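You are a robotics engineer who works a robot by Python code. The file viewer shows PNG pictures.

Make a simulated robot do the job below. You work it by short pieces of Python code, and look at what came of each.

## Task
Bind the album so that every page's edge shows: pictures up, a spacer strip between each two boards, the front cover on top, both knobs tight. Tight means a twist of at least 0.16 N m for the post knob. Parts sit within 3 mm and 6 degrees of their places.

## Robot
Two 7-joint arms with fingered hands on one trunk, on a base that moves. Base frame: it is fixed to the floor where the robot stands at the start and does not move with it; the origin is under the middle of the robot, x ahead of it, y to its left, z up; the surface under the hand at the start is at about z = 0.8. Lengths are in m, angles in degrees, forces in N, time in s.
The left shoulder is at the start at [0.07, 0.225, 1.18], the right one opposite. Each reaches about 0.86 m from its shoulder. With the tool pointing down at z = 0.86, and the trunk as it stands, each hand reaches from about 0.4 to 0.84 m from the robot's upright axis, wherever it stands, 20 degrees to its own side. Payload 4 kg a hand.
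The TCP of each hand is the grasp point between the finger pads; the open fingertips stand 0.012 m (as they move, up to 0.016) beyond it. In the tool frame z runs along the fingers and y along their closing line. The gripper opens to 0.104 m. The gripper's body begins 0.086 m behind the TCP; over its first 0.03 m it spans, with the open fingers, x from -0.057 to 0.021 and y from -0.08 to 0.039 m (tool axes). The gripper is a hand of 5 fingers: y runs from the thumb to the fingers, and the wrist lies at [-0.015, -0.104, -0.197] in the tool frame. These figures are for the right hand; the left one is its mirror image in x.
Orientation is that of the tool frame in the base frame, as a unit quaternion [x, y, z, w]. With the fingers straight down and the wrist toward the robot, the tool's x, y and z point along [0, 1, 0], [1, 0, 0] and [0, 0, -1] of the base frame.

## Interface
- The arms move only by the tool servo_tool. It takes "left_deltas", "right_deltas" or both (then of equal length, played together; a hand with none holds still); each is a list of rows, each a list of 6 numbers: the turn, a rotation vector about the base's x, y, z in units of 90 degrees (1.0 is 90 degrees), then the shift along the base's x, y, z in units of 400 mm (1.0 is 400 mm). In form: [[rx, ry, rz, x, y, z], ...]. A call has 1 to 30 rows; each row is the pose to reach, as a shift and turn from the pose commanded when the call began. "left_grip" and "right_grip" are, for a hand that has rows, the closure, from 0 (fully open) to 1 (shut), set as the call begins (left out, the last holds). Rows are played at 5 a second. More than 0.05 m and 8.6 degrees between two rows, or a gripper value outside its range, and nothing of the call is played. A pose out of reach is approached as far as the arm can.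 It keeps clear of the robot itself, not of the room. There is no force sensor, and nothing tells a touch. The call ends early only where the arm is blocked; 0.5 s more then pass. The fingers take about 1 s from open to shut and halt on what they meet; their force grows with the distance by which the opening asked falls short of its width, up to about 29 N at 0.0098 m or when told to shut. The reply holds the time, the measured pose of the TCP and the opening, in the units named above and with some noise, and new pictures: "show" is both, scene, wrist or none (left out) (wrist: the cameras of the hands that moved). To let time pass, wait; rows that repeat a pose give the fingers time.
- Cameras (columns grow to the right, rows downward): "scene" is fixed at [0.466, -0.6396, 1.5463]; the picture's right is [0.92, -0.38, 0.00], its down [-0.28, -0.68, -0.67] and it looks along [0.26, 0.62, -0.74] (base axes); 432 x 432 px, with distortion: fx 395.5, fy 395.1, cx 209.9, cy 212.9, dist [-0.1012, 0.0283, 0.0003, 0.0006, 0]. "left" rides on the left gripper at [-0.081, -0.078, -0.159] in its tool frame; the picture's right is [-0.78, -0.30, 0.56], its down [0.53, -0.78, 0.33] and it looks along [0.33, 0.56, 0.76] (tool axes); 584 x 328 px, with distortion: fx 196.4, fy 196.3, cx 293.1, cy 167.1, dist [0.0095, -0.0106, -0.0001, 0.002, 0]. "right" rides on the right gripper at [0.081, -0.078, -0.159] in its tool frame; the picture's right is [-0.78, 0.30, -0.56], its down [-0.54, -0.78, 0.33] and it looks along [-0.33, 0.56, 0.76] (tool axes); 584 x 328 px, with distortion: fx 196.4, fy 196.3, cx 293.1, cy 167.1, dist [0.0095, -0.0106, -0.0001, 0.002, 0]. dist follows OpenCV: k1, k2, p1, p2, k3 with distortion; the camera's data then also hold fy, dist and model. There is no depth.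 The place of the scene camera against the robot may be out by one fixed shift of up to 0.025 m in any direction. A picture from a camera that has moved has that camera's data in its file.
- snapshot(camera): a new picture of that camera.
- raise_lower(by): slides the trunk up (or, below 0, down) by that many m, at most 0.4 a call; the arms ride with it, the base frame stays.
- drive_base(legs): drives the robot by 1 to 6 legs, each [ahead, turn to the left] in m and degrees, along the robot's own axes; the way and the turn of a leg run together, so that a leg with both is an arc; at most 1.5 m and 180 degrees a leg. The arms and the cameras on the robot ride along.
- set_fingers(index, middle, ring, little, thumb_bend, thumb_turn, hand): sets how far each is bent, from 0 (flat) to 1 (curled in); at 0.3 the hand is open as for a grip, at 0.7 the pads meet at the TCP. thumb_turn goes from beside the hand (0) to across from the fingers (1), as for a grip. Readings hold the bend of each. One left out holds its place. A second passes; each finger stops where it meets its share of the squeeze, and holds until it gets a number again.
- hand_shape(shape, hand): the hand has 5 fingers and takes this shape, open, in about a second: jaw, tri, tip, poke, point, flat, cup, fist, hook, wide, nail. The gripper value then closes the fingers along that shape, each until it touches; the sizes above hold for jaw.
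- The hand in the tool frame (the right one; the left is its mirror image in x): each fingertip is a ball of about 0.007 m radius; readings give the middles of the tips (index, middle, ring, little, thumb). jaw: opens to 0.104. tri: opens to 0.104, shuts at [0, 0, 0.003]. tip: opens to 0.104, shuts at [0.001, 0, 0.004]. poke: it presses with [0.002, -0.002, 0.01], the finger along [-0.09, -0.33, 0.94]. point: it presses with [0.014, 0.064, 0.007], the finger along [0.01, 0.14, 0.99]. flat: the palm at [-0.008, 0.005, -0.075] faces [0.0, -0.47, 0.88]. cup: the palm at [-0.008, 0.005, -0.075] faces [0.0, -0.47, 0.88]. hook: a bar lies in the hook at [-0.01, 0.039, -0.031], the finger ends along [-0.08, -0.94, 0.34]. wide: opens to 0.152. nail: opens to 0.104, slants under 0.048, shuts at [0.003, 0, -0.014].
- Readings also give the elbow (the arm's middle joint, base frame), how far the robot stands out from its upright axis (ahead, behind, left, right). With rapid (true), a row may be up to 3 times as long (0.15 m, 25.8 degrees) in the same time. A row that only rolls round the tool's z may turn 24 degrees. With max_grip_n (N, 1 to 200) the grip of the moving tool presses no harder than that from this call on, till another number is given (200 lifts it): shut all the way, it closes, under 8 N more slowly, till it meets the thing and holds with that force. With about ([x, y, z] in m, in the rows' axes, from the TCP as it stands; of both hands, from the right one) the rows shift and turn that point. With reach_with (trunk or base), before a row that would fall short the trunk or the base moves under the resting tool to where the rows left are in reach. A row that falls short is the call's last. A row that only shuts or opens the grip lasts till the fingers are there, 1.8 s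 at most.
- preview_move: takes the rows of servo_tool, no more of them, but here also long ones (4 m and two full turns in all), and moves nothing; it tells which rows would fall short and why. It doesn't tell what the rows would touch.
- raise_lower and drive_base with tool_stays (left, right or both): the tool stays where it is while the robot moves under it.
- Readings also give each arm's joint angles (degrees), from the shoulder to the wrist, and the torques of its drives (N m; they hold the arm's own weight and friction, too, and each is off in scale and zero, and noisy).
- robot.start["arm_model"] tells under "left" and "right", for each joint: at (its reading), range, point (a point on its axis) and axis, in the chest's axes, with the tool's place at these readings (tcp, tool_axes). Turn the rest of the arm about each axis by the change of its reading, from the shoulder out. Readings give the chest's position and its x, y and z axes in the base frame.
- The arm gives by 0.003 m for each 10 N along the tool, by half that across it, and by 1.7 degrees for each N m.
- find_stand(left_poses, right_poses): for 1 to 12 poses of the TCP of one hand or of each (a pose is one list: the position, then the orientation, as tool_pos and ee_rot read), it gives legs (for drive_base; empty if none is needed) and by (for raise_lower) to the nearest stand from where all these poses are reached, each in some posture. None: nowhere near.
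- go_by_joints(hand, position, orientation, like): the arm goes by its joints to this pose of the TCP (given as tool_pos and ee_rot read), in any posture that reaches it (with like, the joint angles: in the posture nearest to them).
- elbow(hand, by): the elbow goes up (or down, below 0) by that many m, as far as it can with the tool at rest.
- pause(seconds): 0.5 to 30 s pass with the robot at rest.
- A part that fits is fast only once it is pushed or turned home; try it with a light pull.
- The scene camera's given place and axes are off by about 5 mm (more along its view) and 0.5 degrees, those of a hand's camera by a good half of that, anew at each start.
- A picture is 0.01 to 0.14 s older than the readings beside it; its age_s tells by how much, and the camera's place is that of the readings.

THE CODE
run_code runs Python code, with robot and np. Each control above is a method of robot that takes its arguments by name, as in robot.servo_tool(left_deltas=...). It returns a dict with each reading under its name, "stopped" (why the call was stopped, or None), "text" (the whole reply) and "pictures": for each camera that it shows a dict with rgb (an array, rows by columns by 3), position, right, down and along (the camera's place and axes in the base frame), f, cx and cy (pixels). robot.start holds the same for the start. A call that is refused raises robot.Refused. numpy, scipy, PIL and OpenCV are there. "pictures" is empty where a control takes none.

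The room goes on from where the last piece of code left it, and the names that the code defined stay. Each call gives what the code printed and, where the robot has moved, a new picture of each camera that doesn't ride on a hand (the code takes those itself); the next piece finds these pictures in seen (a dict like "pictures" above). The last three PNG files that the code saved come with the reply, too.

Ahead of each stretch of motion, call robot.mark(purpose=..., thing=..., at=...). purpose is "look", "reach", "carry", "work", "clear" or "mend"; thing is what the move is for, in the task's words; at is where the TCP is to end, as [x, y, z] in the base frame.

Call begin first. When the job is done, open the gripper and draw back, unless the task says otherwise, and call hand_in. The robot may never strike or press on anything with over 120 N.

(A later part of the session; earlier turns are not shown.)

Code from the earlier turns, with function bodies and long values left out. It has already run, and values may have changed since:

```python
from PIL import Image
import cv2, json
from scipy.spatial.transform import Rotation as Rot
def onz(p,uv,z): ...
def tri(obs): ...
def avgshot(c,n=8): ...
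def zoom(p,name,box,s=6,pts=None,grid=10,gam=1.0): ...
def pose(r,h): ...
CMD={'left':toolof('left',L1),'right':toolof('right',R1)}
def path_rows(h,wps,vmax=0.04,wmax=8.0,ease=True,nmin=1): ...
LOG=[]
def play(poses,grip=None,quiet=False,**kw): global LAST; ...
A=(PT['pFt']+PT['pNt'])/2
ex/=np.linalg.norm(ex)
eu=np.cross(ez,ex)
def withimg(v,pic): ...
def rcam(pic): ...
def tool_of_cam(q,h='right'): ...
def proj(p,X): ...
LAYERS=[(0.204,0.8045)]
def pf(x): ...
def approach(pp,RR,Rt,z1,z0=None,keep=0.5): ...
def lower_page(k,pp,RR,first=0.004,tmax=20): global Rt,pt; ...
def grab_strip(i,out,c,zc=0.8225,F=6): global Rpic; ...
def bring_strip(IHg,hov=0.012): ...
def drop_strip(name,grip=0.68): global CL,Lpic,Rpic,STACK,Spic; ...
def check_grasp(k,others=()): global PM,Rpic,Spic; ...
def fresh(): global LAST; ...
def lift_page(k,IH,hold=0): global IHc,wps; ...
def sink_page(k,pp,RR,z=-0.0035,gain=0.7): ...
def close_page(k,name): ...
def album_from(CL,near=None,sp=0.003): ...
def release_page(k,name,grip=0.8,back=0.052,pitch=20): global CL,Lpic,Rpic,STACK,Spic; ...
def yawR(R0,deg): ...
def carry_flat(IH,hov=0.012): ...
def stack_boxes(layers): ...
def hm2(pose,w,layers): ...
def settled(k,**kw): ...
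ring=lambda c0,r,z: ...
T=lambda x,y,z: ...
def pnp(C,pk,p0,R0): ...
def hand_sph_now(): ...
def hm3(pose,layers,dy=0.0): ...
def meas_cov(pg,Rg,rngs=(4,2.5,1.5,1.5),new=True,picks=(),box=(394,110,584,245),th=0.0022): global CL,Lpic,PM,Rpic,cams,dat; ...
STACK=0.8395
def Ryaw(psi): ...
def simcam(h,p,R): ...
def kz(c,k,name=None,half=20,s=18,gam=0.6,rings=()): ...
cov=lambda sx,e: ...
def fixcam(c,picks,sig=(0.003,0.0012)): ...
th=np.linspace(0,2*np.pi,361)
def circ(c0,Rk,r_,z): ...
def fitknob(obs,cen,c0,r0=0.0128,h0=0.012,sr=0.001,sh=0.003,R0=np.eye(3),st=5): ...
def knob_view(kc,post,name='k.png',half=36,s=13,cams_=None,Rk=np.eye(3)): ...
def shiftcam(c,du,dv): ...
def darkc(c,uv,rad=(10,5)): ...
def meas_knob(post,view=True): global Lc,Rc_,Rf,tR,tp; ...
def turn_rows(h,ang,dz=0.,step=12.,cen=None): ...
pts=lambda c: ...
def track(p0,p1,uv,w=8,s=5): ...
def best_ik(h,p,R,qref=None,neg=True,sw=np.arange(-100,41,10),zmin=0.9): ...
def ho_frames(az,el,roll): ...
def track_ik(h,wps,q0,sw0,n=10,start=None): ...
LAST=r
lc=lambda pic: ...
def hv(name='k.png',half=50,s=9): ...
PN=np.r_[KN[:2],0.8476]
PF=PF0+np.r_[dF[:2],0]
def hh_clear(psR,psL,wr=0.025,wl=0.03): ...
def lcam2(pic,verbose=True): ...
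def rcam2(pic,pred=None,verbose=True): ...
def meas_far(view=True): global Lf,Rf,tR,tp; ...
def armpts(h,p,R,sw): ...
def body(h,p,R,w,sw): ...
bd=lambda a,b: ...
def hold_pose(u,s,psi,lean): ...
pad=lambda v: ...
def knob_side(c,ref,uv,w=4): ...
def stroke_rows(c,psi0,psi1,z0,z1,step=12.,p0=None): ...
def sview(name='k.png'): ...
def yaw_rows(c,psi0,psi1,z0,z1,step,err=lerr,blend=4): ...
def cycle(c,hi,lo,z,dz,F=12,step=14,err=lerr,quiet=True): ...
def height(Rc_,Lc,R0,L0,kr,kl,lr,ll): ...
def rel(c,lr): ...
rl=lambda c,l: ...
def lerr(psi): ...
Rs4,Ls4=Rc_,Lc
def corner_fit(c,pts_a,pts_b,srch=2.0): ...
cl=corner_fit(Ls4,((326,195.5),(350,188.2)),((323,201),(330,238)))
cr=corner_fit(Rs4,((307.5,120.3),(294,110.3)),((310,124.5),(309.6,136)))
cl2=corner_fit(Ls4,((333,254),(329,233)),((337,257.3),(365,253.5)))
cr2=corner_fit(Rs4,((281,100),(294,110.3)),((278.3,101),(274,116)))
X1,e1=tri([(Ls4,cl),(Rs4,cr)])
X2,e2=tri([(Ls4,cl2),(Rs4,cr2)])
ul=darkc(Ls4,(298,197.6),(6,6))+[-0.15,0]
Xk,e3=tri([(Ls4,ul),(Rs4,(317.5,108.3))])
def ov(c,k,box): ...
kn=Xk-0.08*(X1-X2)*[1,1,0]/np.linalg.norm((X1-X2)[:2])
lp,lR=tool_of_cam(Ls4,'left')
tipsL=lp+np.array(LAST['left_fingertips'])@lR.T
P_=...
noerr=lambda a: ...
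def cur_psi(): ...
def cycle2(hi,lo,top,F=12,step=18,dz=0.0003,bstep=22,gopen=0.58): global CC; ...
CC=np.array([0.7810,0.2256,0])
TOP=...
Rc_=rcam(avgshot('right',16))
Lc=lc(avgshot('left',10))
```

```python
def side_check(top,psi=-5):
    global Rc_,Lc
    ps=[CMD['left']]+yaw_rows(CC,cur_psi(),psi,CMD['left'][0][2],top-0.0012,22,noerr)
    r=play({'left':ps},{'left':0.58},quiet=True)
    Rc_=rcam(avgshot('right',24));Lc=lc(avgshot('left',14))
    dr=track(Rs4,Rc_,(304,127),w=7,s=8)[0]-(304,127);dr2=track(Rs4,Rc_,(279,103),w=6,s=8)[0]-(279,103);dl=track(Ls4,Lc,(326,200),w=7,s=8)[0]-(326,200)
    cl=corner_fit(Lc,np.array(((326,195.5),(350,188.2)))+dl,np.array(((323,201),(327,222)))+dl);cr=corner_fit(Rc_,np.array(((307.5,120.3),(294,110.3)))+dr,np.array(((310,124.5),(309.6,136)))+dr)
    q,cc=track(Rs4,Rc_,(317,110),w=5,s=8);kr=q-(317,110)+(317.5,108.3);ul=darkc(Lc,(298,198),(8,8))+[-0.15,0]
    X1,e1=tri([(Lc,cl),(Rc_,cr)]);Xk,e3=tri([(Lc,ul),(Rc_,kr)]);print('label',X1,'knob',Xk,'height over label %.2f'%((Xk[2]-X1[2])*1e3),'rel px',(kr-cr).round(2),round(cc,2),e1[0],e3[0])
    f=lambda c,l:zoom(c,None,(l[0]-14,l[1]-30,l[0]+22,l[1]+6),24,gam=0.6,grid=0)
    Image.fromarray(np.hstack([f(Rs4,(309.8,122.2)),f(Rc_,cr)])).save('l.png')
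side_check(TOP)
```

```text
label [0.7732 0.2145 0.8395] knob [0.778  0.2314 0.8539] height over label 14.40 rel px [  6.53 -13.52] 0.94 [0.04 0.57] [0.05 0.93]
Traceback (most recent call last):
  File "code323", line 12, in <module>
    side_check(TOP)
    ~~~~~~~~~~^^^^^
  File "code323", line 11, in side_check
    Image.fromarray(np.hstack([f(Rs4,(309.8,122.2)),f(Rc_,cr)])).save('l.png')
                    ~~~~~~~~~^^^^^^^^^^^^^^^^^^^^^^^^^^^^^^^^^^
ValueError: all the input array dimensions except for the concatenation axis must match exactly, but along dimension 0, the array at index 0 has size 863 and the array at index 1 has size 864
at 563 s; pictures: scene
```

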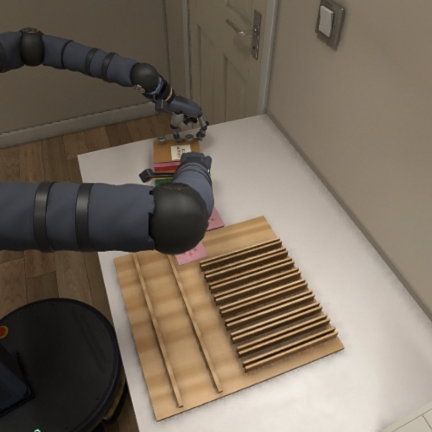

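```python
f=lambda c,l:zoom(c,None,(l[0]-14,l[1]-30,l[0]+22.01,l[1]+6.01),24,gam=0.6,grid=0)[:860,:860]
Image.fromarray(np.hstack([f(Rs4,(309.8,122.2)),f(Rc_,track(Rs4,Rc_,(304,127),w=7,s=8)[0]-(304,127)+(309.8,122.2))])).save('l.png')
def cycle2(hi,lo,top,F=12,step=18,dz=0.0003,bstep=22,gopen=0.58,gain=0.4):
    """wind back open, centre on the knob, close, turn clockwise"""
    global CC
    z=top-0.0012
    if abs(cur_psi()-hi)>1:
        held=LAST['left_grip_width']<0.03
        ps=([CMD['left']] if held else [])+yaw_rows(CC,cur_psi(),hi,CMD['left'][0][2],z,bstep,noerr)
        r=play({'left':ps},{'left':gopen},quiet=True)
    tq0=LAST['left_joint torques']
    c=lc(avgshot('left',3));lp,lR=tool_of_cam(c,'left');k=onz(c,[darkc(c,(298,198),(8,8))],top)[0];off=(k-lp)*[1,1,0]
    assert np.linalg.norm(off)<0.006,off
    CC=CMD['left'][0]+gain*off
    r=play({'left':[CMD['left']]},{'left':1.0},quiet=True,max_grip_n=F);w0=r['left_grip_width']
    r=play({'left':yaw_rows(CC,hi,lo,z,z-dz,step,noerr)},quiet=True);p_=pose(r,'left')[0]
    print('t %.0f knob'%r['t'],k[:2].round(4),'off',(off[:2]*1e3).round(1),'z %.4f'%lp[2],'| end dp',((p_-CMD['left'][0])*1e3).round(1),'dRz %.2f'%np.degrees(Rot.from_matrix(pose(r,'left')[1]@CMD['left'][1].T).as_rotvec())[2],'w %.4f %.4f'%(w0,r['left_grip_width']),'q7 tq %.2f -> %.2f'%(tq0[6],r['left_joint torques'][6]),r['left_joint torques'][:6],'tips x',[round(r['left_fingertips'][i][0]*1e3,1) for i in (0,1,4)],'R',r['right_joint torques'][:3])
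    return r
TOP=0.8542
for k_ in range(4):
    r=cycle2(82,-76,TOP);TOP=max(0.853,TOP-0.0004)
    if r['left_joint torques'][6]<0.03: break
Rc_=rcam(avgshot('right',16));Lc=lc(avgshot('left',10));sview()
```

```text
t 569 knob [0.7767 0.2306] off [-0.4  1.9] z 0.8546 | end dp [ 0.9 -1.   0.9] dRz -0.11 w 0.0178 0.0155 q7 tq 0.22 -> 0.41 [19.93, -1.77, 3.5, 2.34, 1.54, -0.38] tips x [-9.5, 8.7, -0.6] R [14.84, -0.32, 5.18]
t 578 knob [0.7739 0.23  ] off [-2.3 -0.1] z 0.8528 | end dp [ 1.6  0.6 -0. ] dRz -0.11 w 0.0160 0.0131 q7 tq 0.25 -> 0.27 [20.6, -1.79, 3.89, 1.59, 1.42, -0.64] tips x [-9.4, 9.3, 6.1] R [14.66, -0.5, 5.08]
Traceback (most recent call last):
  File "code324", line 21, in <module>
    r=cycle2(82,-76,TOP);TOP=max(0.853,TOP-0.0004)
  File "code324", line 13, in cycle2
    assert np.linalg.norm(off)<0.006,off
           ^^^^^^^^^^^^^^^^^^^^^^^^^
AssertionError: [-0.0086  0.0005  0.    ]
at 582 s; pictures: scene, l.png
```

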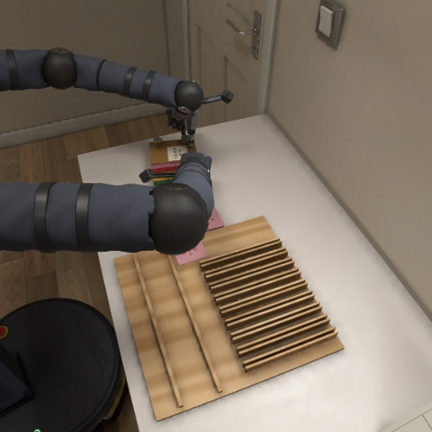

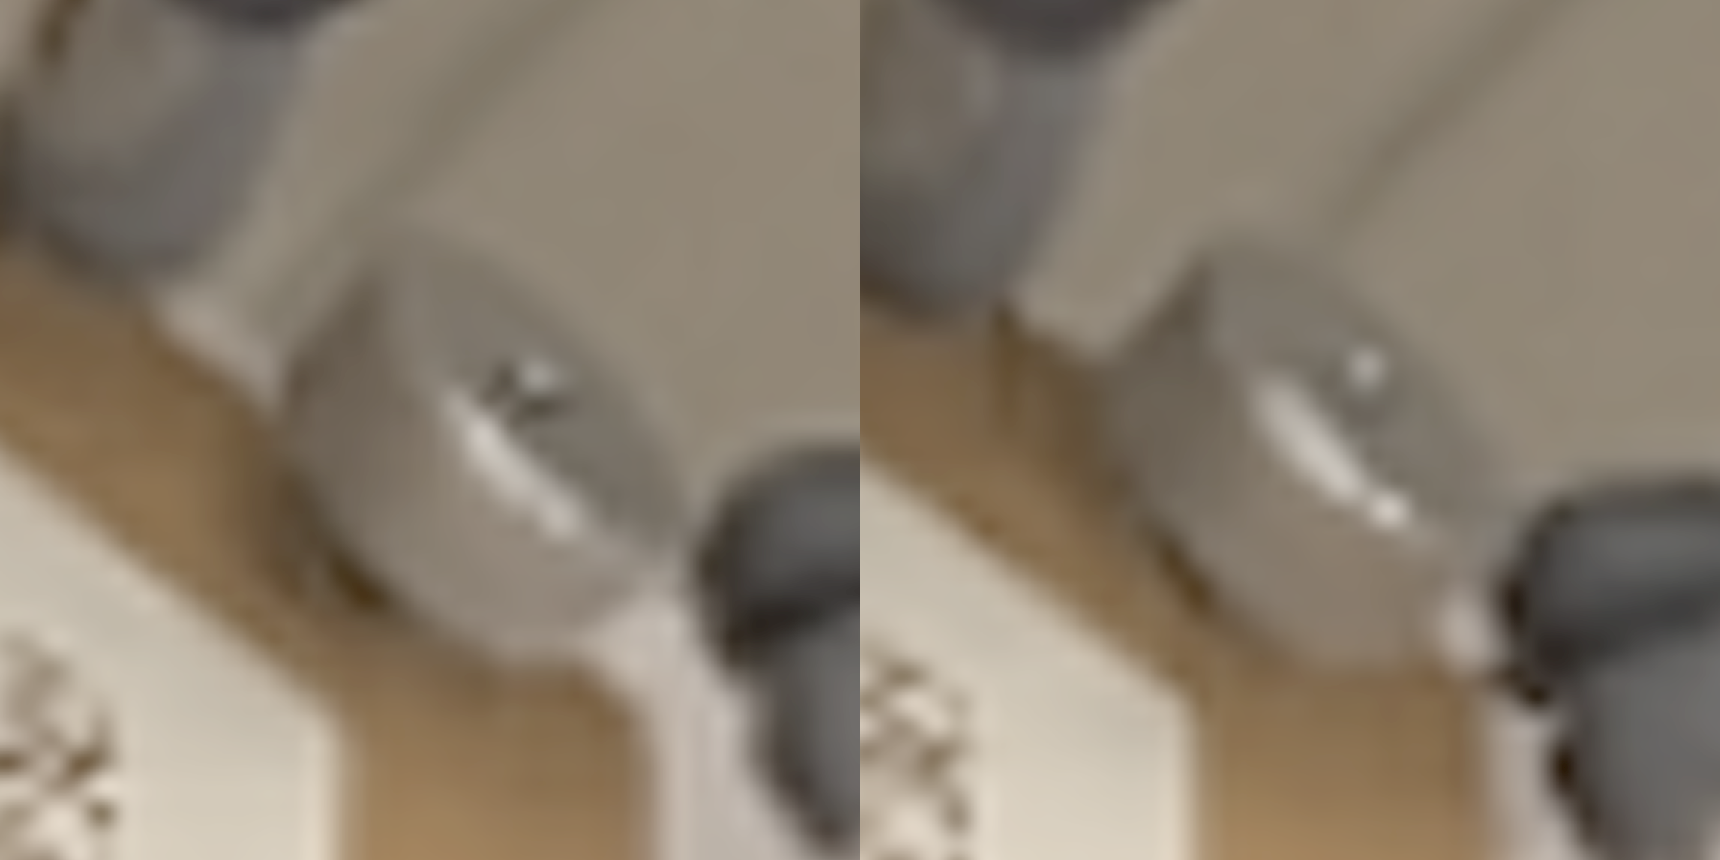

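```python
Rc_=rcam(avgshot('right',16));Lc=lc(avgshot('left',12));S=avgshot('scene',8);Sc=withimg('S',S)
P_=np.vstack([circ(PN+[0,0,0.0103],np.eye(3),0.0125,0)[::30],circ(PF+[0,0,0.0053],np.eye(3),0.0125,0)[::30]]+[[np.r_[(A+ex*sx*0.065+eu*(0.013-ln))[:2],top] for sx in (-1,1)] for ln,top in LAYERS])
Image.fromarray(np.vstack([zoom(Lc,None,(180,110,460,328),5.7,grid=20,pts=proj(Lc,P_),gam=0.8)[:,:1590],zoom(Rc_,None,(130,40,410,270),5.7,grid=20,pts=proj(Rc_,P_),gam=0.8)[:,:1590]])[::1]).resize((1100,1766)).save('h.png')
print(LAST['text'])
for r_ in LOG[-6:]: print(r_['t'],r_['left_tool_pos'],r_['left_grip_width'],[r_['left_fingertips'][i] for i in (0,1,4)],r_['left_joint torques'],r_['right_tool_pos'],r_['right_joint torques'])
```

```text
t: 581.7
left_tool_pos: [0.7769, 0.2326, 0.8531]
left_ee_rot: [0.071, 0.997, 0.001, 0.002]
left_grip_width: 0.0428
left_shape: tri
left_bend: [0.54, 0.54, 0.95, 0.96, 0.53, 1.0]
left_fingertips: [[-0.0077, 0.0277, 0.0044], [0.0087, 0.0283, 0.0037], [0.0248, -0.0065, -0.056], [0.0355, -0.0081, -0.062], [0.0002, -0.0298, 0.0033]]
left_joint angles: [75.8, -0.5, -88.2, 45.9, 45.5, -98.8, 117.3]
left_joint torques: [19.89, -2.26, 3.61, -0.02, -0.79, -0.45, 0.18]
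left_elbow: [0.4873, 0.2911, 1.1022]
right_tool_pos: [0.723, 0.0803, 0.8255]
right_ee_rot: [0.187, 0.973, 0.129, 0.024]
right_grip_width: 0.0033
right_shape: tip
right_bend: [0.68, 0.93, 0.95, 0.96, 0.68, 1.0]
right_fingertips: [[0.0011, 0.0076, 0.0045], [-0.0076, -0.0022, -0.0464], [-0.0247, -0.0068, -0.0556], [-0.0357, -0.0074, -0.0623], [-0.0002, -0.0083, 0.0032]]
right_joint angles: [86.8, 34.6, -120.3, 90.3, 80.6, -5.9, 6.7]
right_joint torques: [15.42, 0.12, 6.22, -0.37, -0.06, 0.42, -0.1]
right_elbow: [0.5691, -0.3072, 1.155]
left joints allow a turn about the tool's z of: [170.0, -10.0]
trunk travel left (down, up): [-0.675, 0.265]
robot x, y, heading: [0.1455, 0.0186, 11.7]
stands out: [0.699, 0.27, 0.308, 0.479]
chest position: [0.1443, 0.0147, 1.1783]
chest axes: [[0.9792, 0.2029, 0.0004], [-0.2029, 0.9792, 0.0003], [-0.0003, -0.0004, 1.0]]
566.1 [0.7765, 0.2288, 0.8535] 0.0178 [[-0.0105, 0.0142, 0.0037], [0.0081, 0.013, 0.0039], [0.001, -0.0179, 0.0031]] [20.75, -4.16, 3.58, 1.75, -0.54, 0.05, 0.25] [0.7245, 0.0802, 0.8241] [14.58, 0.09, 5.77, -0.58, -0.18, 0.29, -0.08]
568.7 [0.7768, 0.228, 0.8536] 0.0155 [[-0.0095, 0.0137, 0.0038], [0.0087, 0.0115, 0.0041], [-0.0006, -0.0186, 0.0025]] [19.93, -1.77, 3.5, 2.34, 1.54, -0.38, 0.41] [0.7226, 0.0805, 0.826] [14.84, -0.32, 5.18, -0.47, -0.03, 0.4, -0.16]
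572.4 [0.7771, 0.23, 0.8533] 0.0426 [[-0.0083, 0.0289, 0.0035], [0.008, 0.0284, 0.0037], [0.0006, -0.0297, 0.0025]] [19.58, -2.59, 3.73, 0.43, -0.98, -0.42, 0.25] [0.7226, 0.0803, 0.8261] [15.14, 0.04, 5.78, -0.34, -0.12, 0.38, -0.1]
575.4 [0.7771, 0.2302, 0.8522] 0.016 [[-0.0092, 0.0121, 0.0043], [0.0089, 0.0144, 0.0035], [-0.0008, -0.0176, 0.0033]] [20.51, -1.1, 3.52, 0.33, -1.17, -0.43, 0.27] [0.723, 0.0806, 0.8259] [14.85, 0.58, 5.19, -0.01, -0.13, 0.18, -0.06]
578.0 [0.7767, 0.2301, 0.8523] 0.0131 [[-0.0094, 0.013, 0.0045], [0.0093, 0.0089, 0.0017], [0.0061, -0.0128, 0.0013]] [20.6, -1.79, 3.89, 1.59, 1.42, -0.64, 0.27] [0.7225, 0.0805, 0.8264] [14.66, -0.5, 5.08, -0.54, -0.1, 0.25, -0.15]
581.7 [0.7769, 0.2326, 0.8531] 0.0428 [[-0.0077, 0.0277, 0.0044], [0.0087, 0.0283, 0.0037], [0.0002, -0.0298, 0.0033]] [19.89, -2.26, 3.61, -0.02, -0.79, -0.45, 0.18] [0.723, 0.0803, 0.8255] [15.42, 0.12, 6.22, -0.37, -0.06, 0.42, -0.1]
at 582 s; pictures: h.png
```

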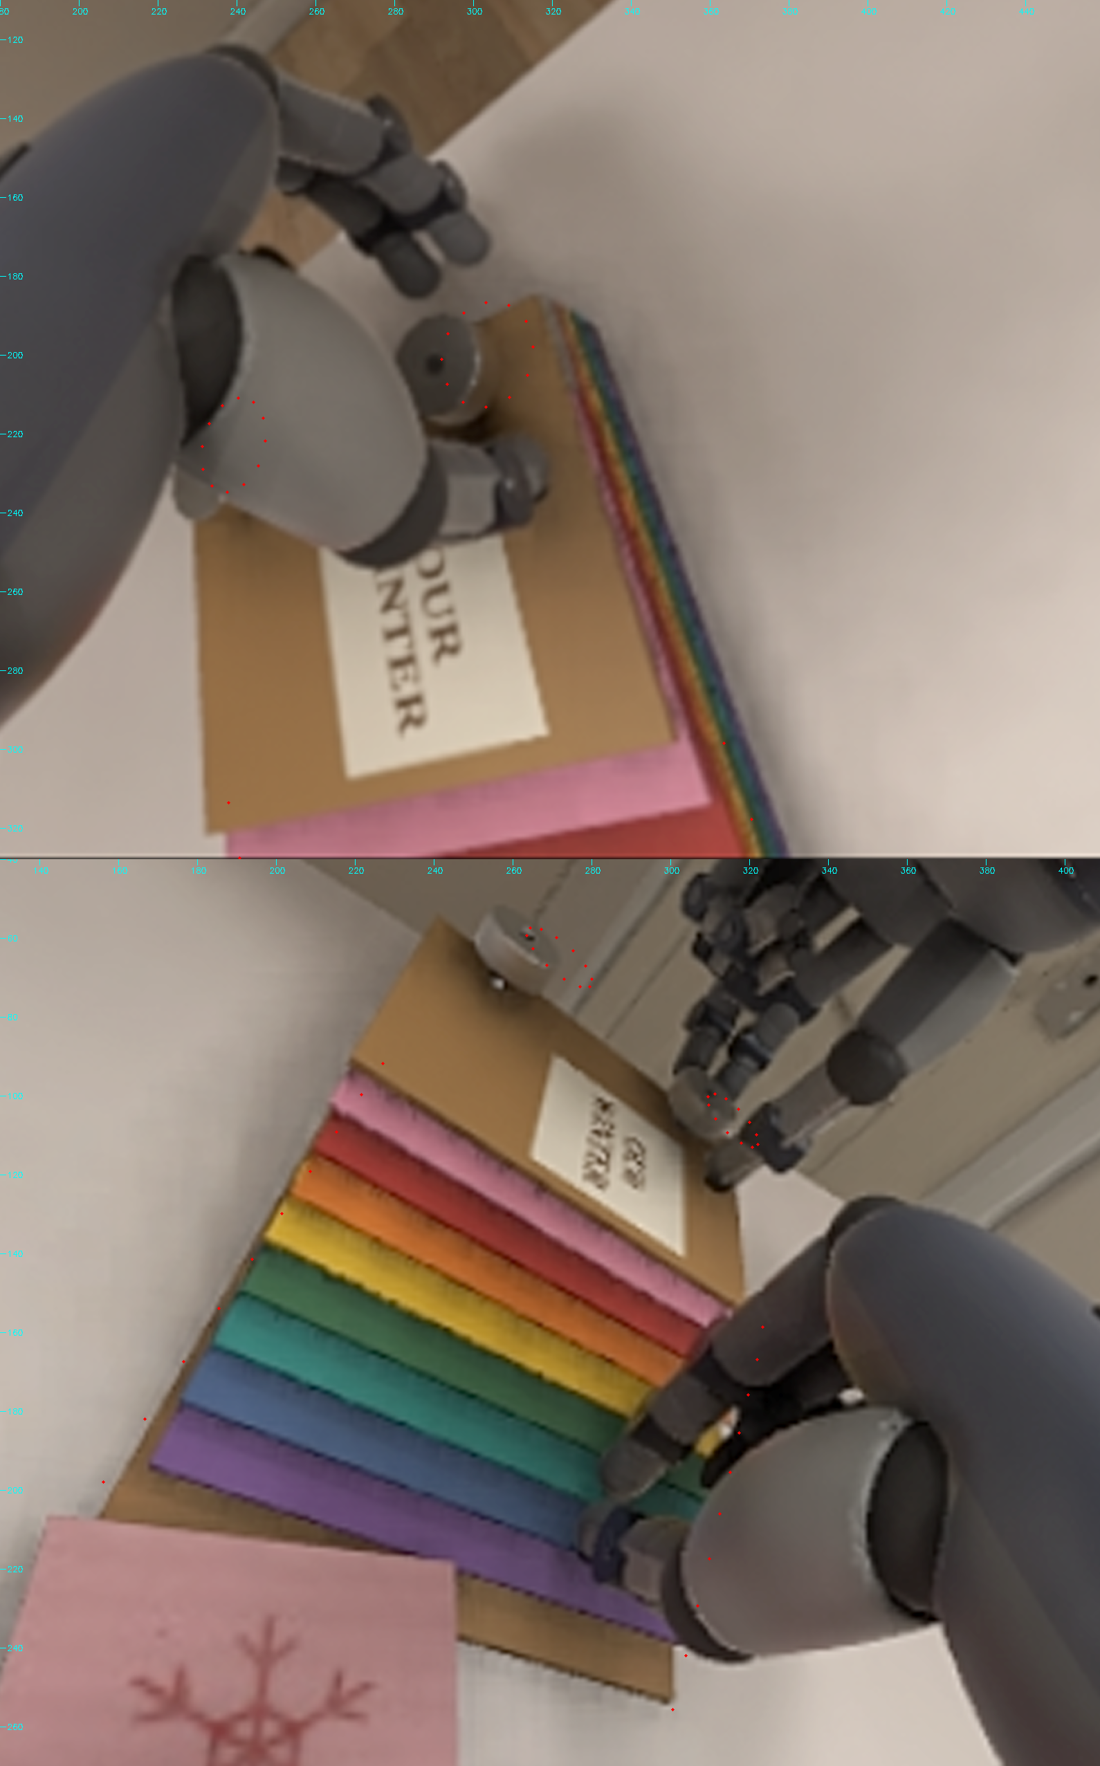

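```python
Rc_=rcam(avgshot('right',24));Rs5=Rc_
zoom(Rc_,'l.png',(145,80,245,215),12,grid=5,gam=0.7)
zoom(Lc,'k.png',(300,175,390,328),10,grid=5,gam=0.7);
```

```text
at 582 s; pictures: l.png, k.png
```

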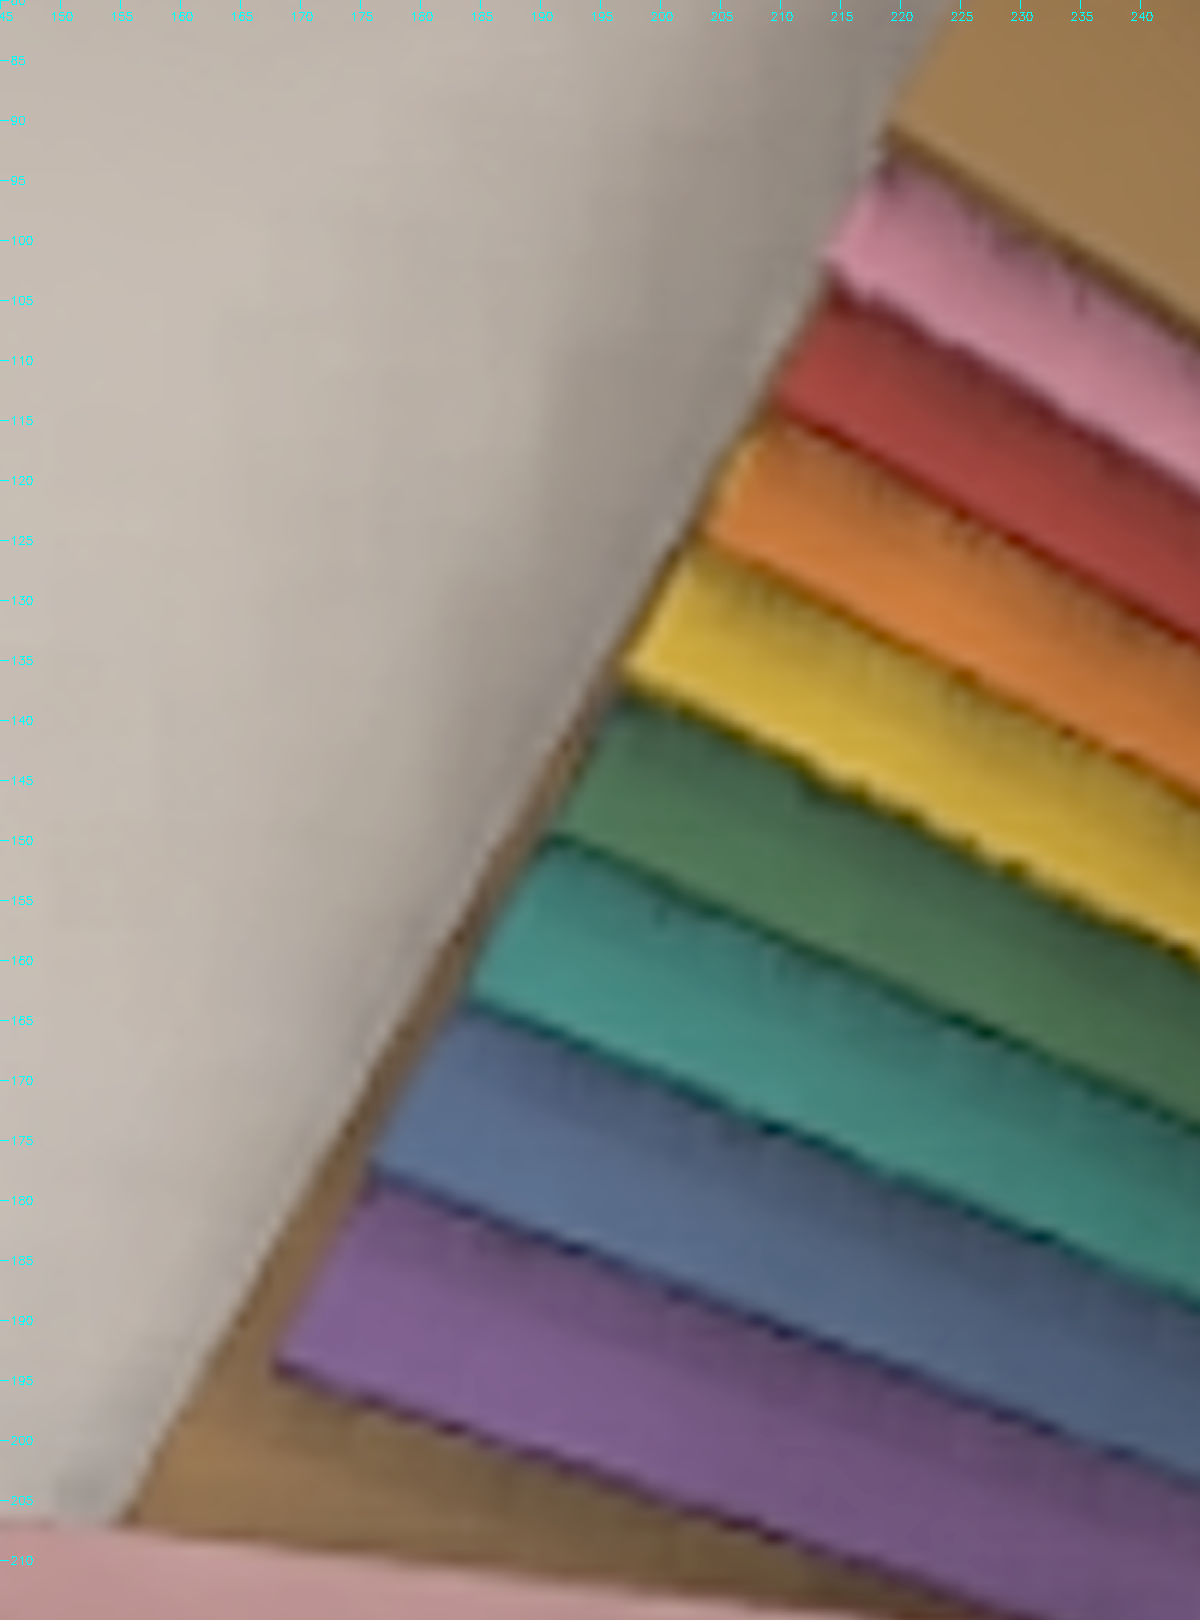

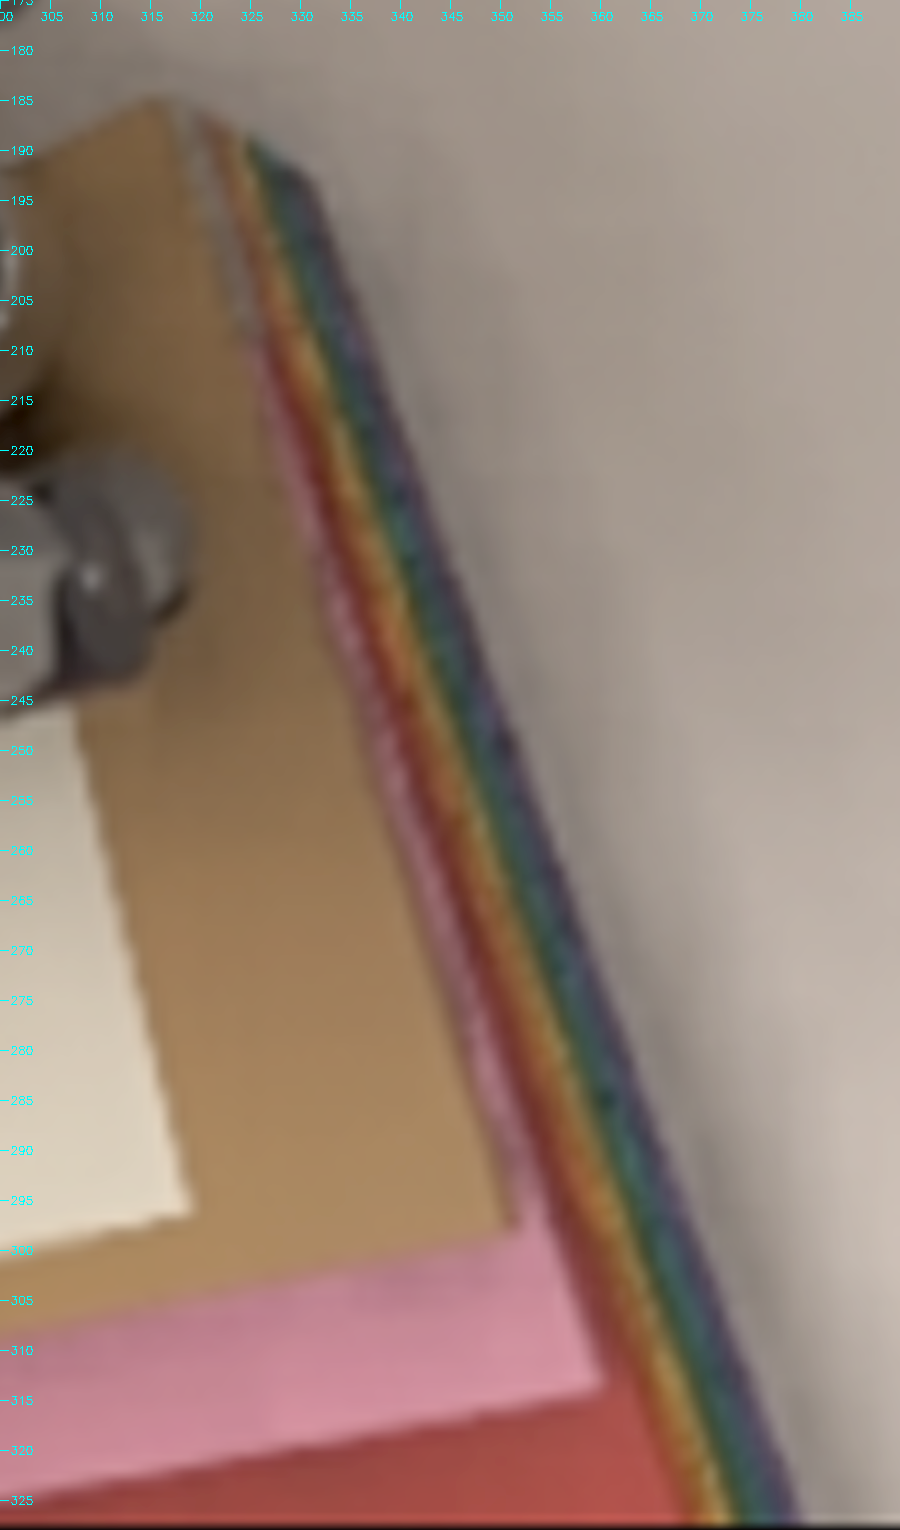

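```python
names=['back','purple','blue','teal','green','yellow','orange','red','pink','cover']
nearc=[None,(167.8,193.2),(175.8,176.7),(183.4,162.4),(190.8,148.8),(196.6,135.7),(203.4,124.0),(208.7,112.5),(213.4,101.4),(219.0,90.3)]
def edge_pts(c,a,b,n=16,srch=2.0):
    G=cv2.GaussianBlur(c['rgb'].astype(np.float32),(0,0),0.5);a,b=np.array(a,float),np.array(b,float);t=(b-a)/np.linalg.norm(b-a);nn=np.array([-t[1],t[0]]);P_=[]
    for s_ in np.linspace(0,1,n):
        q=a+s_*(b-a);d=np.linspace(-srch,srch,41);xy=(q+d[:,None]*nn).astype(np.float32)
        v=cv2.remap(G,xy[:,0][None],xy[:,1][None],cv2.INTER_CUBIC)[0];g=np.linalg.norm(np.gradient(v,axis=0),axis=1);g=np.clip(g-0.4*g.max(),0,None);P_.append(q+(g@d/g.sum())*nn)
    return np.array(P_)
def line3(c,a,b,z,**k):
    X_=onz(c,edge_pts(c,a,b,**k),z)[:,:2];m=X_.mean(0);t=np.linalg.svd(X_-m)[2][0]
    if t@(X_[-1]-X_[0])<0:t=-t
    return m,t
m,t=line3(Rc_,(156.5,204),(192,141.5),0.8025);print('back near edge az',np.degrees(np.arctan2(t[1],t[0])))
m2,t2=line3(Rc_,(249,238.7),(297,252.8),0.8005);print('back free edge az',np.degrees(np.arctan2(t2[1],t2[0])))
e_u=t;e_x=np.array([t[1],-t[0]])
for nm,uv,(ln,top) in list(zip(names,nearc,LAYERS))[1:]:
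    X_=onz(Rc_,[uv],top)[0,:2];print(nm,'corner off back edge %.1f mm'%((X_-m)@e_x*1e3),'from free edge %.1f (nominal %.0f)'%((X_-m2)@np.array([-t2[1],t2[0]])*1e3,(0.204-ln)*1e3))
for nm,a,b,top in (('purple',(170,194.5),(228,214.5),0.8075),('blue',(178,178.3),(244,203),0.8115),('teal',(186,164),(244,188.5),0.8155),('green',(193,150.3),(244,173.7),0.8195),('yellow',(199,137.7),(244,160),0.8235),('orange',(206,125.7),(244,146.5),0.8275),('red',(211,114.2),(244,133.5),0.8315),('pink',(216,103.7),(244,120.8),0.8355),('cover',(221,92),(244,107.5),0.8385)):
    m_,t_=line3(Rc_,a,b,top);print(nm,'free edge az %.2f'%np.degrees(np.arctan2(t_[1],t_[0])))
for nm,uv,z in (('cover spine near corner',(241.3,53.5),STACK),('near knob',(263.3,59.6),0.8575)):
    X_=onz(Rc_,[uv],z)[0,:2];print(nm,X_,(X_-m)@e_x*1e3)
print(Rc_['position'])
```

```text
back near edge az 76.72827516293326
back free edge az -13.525568868962806
purple corner off back edge 3.1 mm from free edge 10.4 (nominal 12)
blue corner off back edge 2.5 mm from free edge 22.6 (nominal 24)
teal corner off back edge 2.4 mm from free edge 34.0 (nominal 36)
green corner off back edge 2.3 mm from free edge 45.8 (nominal 48)
yellow corner off back edge 1.4 mm from free edge 57.5 (nominal 60)
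orange corner off back edge 1.6 mm from free edge 69.3 (nominal 72)
red corner off back edge 0.9 mm from free edge 81.2 (nominal 84)
pink corner off back edge -0.1 mm from free edge 93.2 (nominal 96)
cover corner off back edge -0.6 mm from free edge 108.7 (nominal 108)
purple free edge az -14.00
blue free edge az -12.60
teal free edge az -12.65
green free edge az -12.44
yellow free edge az -12.84
orange free edge az -12.57
red free edge az -13.30
pink free edge az -12.37
cover free edge az -18.53
cover spine near corner [0.6707 0.2726] 0.22431335436337574
near knob [0.6906 0.25  ] 24.71483293712018
[0.6101 0.0038 0.9537]
at 582 s; pictures: none, as the robot has not moved
```

```python
TOP=0.8538
c=lc(avgshot('left',6));lp,lR=tool_of_cam(c,'left');k=onz(c,[darkc(c,(290,202),(8,8))],TOP)[0];off=(k-lp)*[1,1,0];print(k,off*1e3)
pl_,Rl_=CMD['left'];tl=pl_+off+0.0005*Rl_[:,1];tl[2]=TOP-0.0005
p,R=CMD['right']
robot.mark(purpose='work',thing='screw the far knob down, clockwise',at=[float(x) for x in tl])
r=play({'left':path_rows('left',[(tl,Rl_)],vmax=0.004,nmin=3),'right':path_rows('right',[(p-[0,0,0.0025],R)],vmax=0.001,nmin=3)})
print(r['right_joint torques'],r['left_joint torques'])
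def inhand_knob(top,n=3,guess=(298,198)):
    c=lc(avgshot('left',n));lp,lR=tool_of_cam(c,'left');k=onz(c,[darkc(c,guess,(8,8))],top)[0];return k,(k-lp)*[1,1,0],lp,lR
def cycle3(hi,lo,top,gc=0.855,F=20,step=18,dz=0.0003,bstep=22,gopen=0.58,gain=0.6):
    global CC
    z=top-0.0005
    if abs(cur_psi()-hi)>1:
        held=LAST['left_grip_width']<0.03
        ps=([CMD['left']] if held else [])+yaw_rows(CC,cur_psi(),hi,CMD['left'][0][2],z,bstep,noerr)
        r=play({'left':ps},{'left':gopen},quiet=True)
    tq0=LAST['left_joint torques'];k,off,lp,lR=inhand_knob(top)
    assert np.linalg.norm(off)<0.005,off
    CC=CMD['left'][0]+gain*off
    r=play({'left':[CMD['left']]},{'left':gc},quiet=True,max_grip_n=F);w0=r['left_grip_width']
    r=play({'left':yaw_rows(CC,hi,lo,z,z-dz,step,noerr)},quiet=True);p_=pose(r,'left')[0]
    k2,off2,lp2,lR2=inhand_knob(top)
    print('t %.0f knob'%r['t'],k[:2].round(4),'off',(off[:2]*1e3).round(1),'z %.4f'%lp[2],'| end knob',k2[:2].round(4),'in tool',(lR2.T@off2*1e3)[:2].round(1),'dp',((p_-CMD['left'][0])*1e3).round(1),'dRz %.2f'%np.degrees(Rot.from_matrix(pose(r,'left')[1]@CMD['left'][1].T).as_rotvec())[2],'w %.4f %.4f'%(w0,r['left_grip_width']),'\n   q7 tq %.2f -> %.2f'%(tq0[6],r['left_joint torques'][6]),r['left_joint torques'][:6],'tips',[(np.array(r['left_fingertips'][i])*1e3).round(1).tolist() for i in (0,1,4)],'R',r['right_joint torques'][:3])
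    return r
r=cycle3(82,-76,TOP)
Rc_=rcam(avgshot('right',16));Lc=lc(avgshot('left',10));sview()
```

```text
[0.7663 0.2318 0.8538] [-9.1554  1.2964  0.    ]
t 583.1 stopped=None
 left p=[0.7678 0.2341 0.8544] dp=[1.9 1.9 1.1] dR=[ 0.1  -0.24 -0.26] w=0.0428 q=[75.5, 1.6, -88.1, 50.2, 45.4, -100.3, 118.7] elbow=[0.4866, 0.3008, 1.0994]
 right p=[0.7228 0.0805 0.8262] dp=[-0.1  0.5  5.9] dR=[ 0.1  -0.05  0.13] w=0.0000 q=[86.6, 34.7, -120.1, 90.3, 80.3, -6.0, 6.9] elbow=[0.5699, -0.3045, 1.1525]
[13.07, -0.93, 4.03, -0.28, -0.06, -0.18, -0.07] [20.02, -2.43, 3.9, -0.14, -0.73, -0.31, 0.2]
t 587 knob [0.7656 0.2324] off [-0.6 -0.1] z 0.8543 | end knob [0.7652 0.2333] in tool [-1.  -0.7] dp [0.5 0.8 2.9] dRz -0.11 w 0.0200 0.0115 
   q7 tq 0.20 -> 0.35 [18.98, -1.76, 4.08, 1.04, 1.24, -0.14] tips [[-8.6, 13.1, 4.2], [9.0, 12.4, 2.4], [1.6, -14.1, 2.7]] R [13.31, -1.17, 5.21]
at 587 s; pictures: scene, k.png
```

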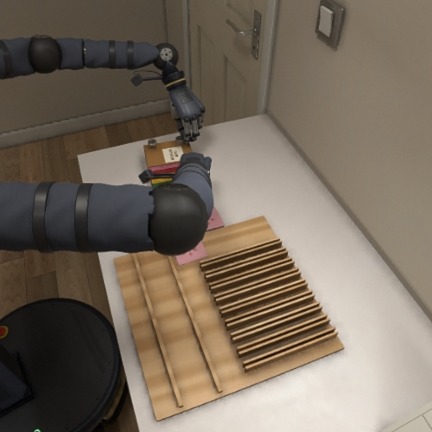

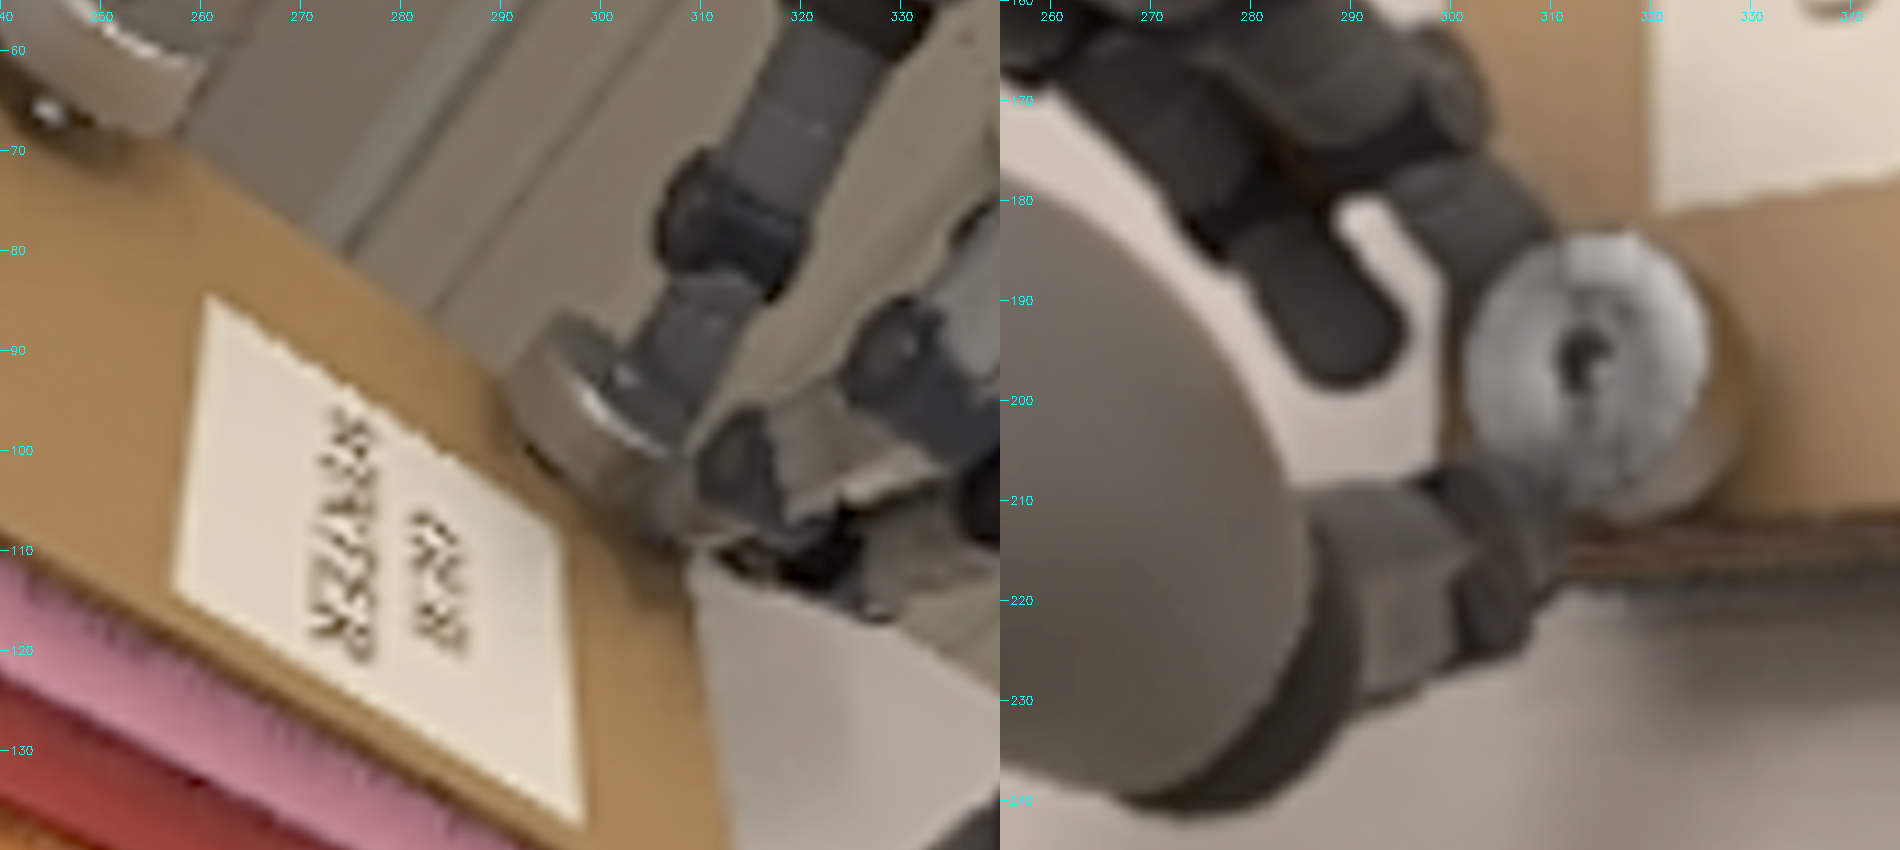

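```python
Lc=lc(avgshot('left',12));lp,lR=tool_of_cam(Lc,'left');ul=darkc(Lc,(313.5,196),(5,5));print(ul)
k=onz(Lc,[ul],0.8532)[0];print('knob',k,'in tool',lR.T@(k-lp)*1e3)
cl=corner_fit(Lc,((324,180.7),(342,178.2)),((320.6,178),(320.1,162)));cr=corner_fit(Rc_,((293.5,106),(266,87.5)),((296,110),(297.8,134)));print(cl,cr)
X1,e1=tri([(Lc,cl),(Rc_,cr)]);Xk,e3=tri([(Lc,ul),(Rc_,(301.8,93.0))]);print(X1,Xk,(Xk[2]-X1[2])*1e3,e1,e3)
m_,t_=line3(Lc,(324,180.7),(380,172.5),STACK,srch=3);print('spine az',np.degrees(np.arctan2(-t_[1],-t_[0])))
P_=np.vstack([proj(Rc_,circ(Xk,np.eye(3),0.0125,z)[::20]) for z in (0,-0.0105)]+[proj(Rc_,Xk)])
Image.fromarray(np.hstack([zoom(Rc_,None,(280,75,325,120),20,gam=0.6,grid=5,pts=q) for q in (None,P_)])).save('l.png')
zoom(Rc_,'k.png',(110,20,380,280),5,grid=20,gam=0.8);
```

```text
[313.0758 195.8755]
knob [0.7536 0.2335 0.8532] in tool [-13.4351  -3.9647   3.5267]
[320.6033 181.2216] [295.6462 107.9516]
[0.749  0.216  0.8389] [0.7523 0.2341 0.8536] 14.657298288707988 [array([0.82, 0.13]), array([0.6 , 0.12])] [array([1.12, 0.2 ]), array([0.74, 0.14])]
spine az -8.940713870151173
at 587 s; pictures: l.png, k.png
```

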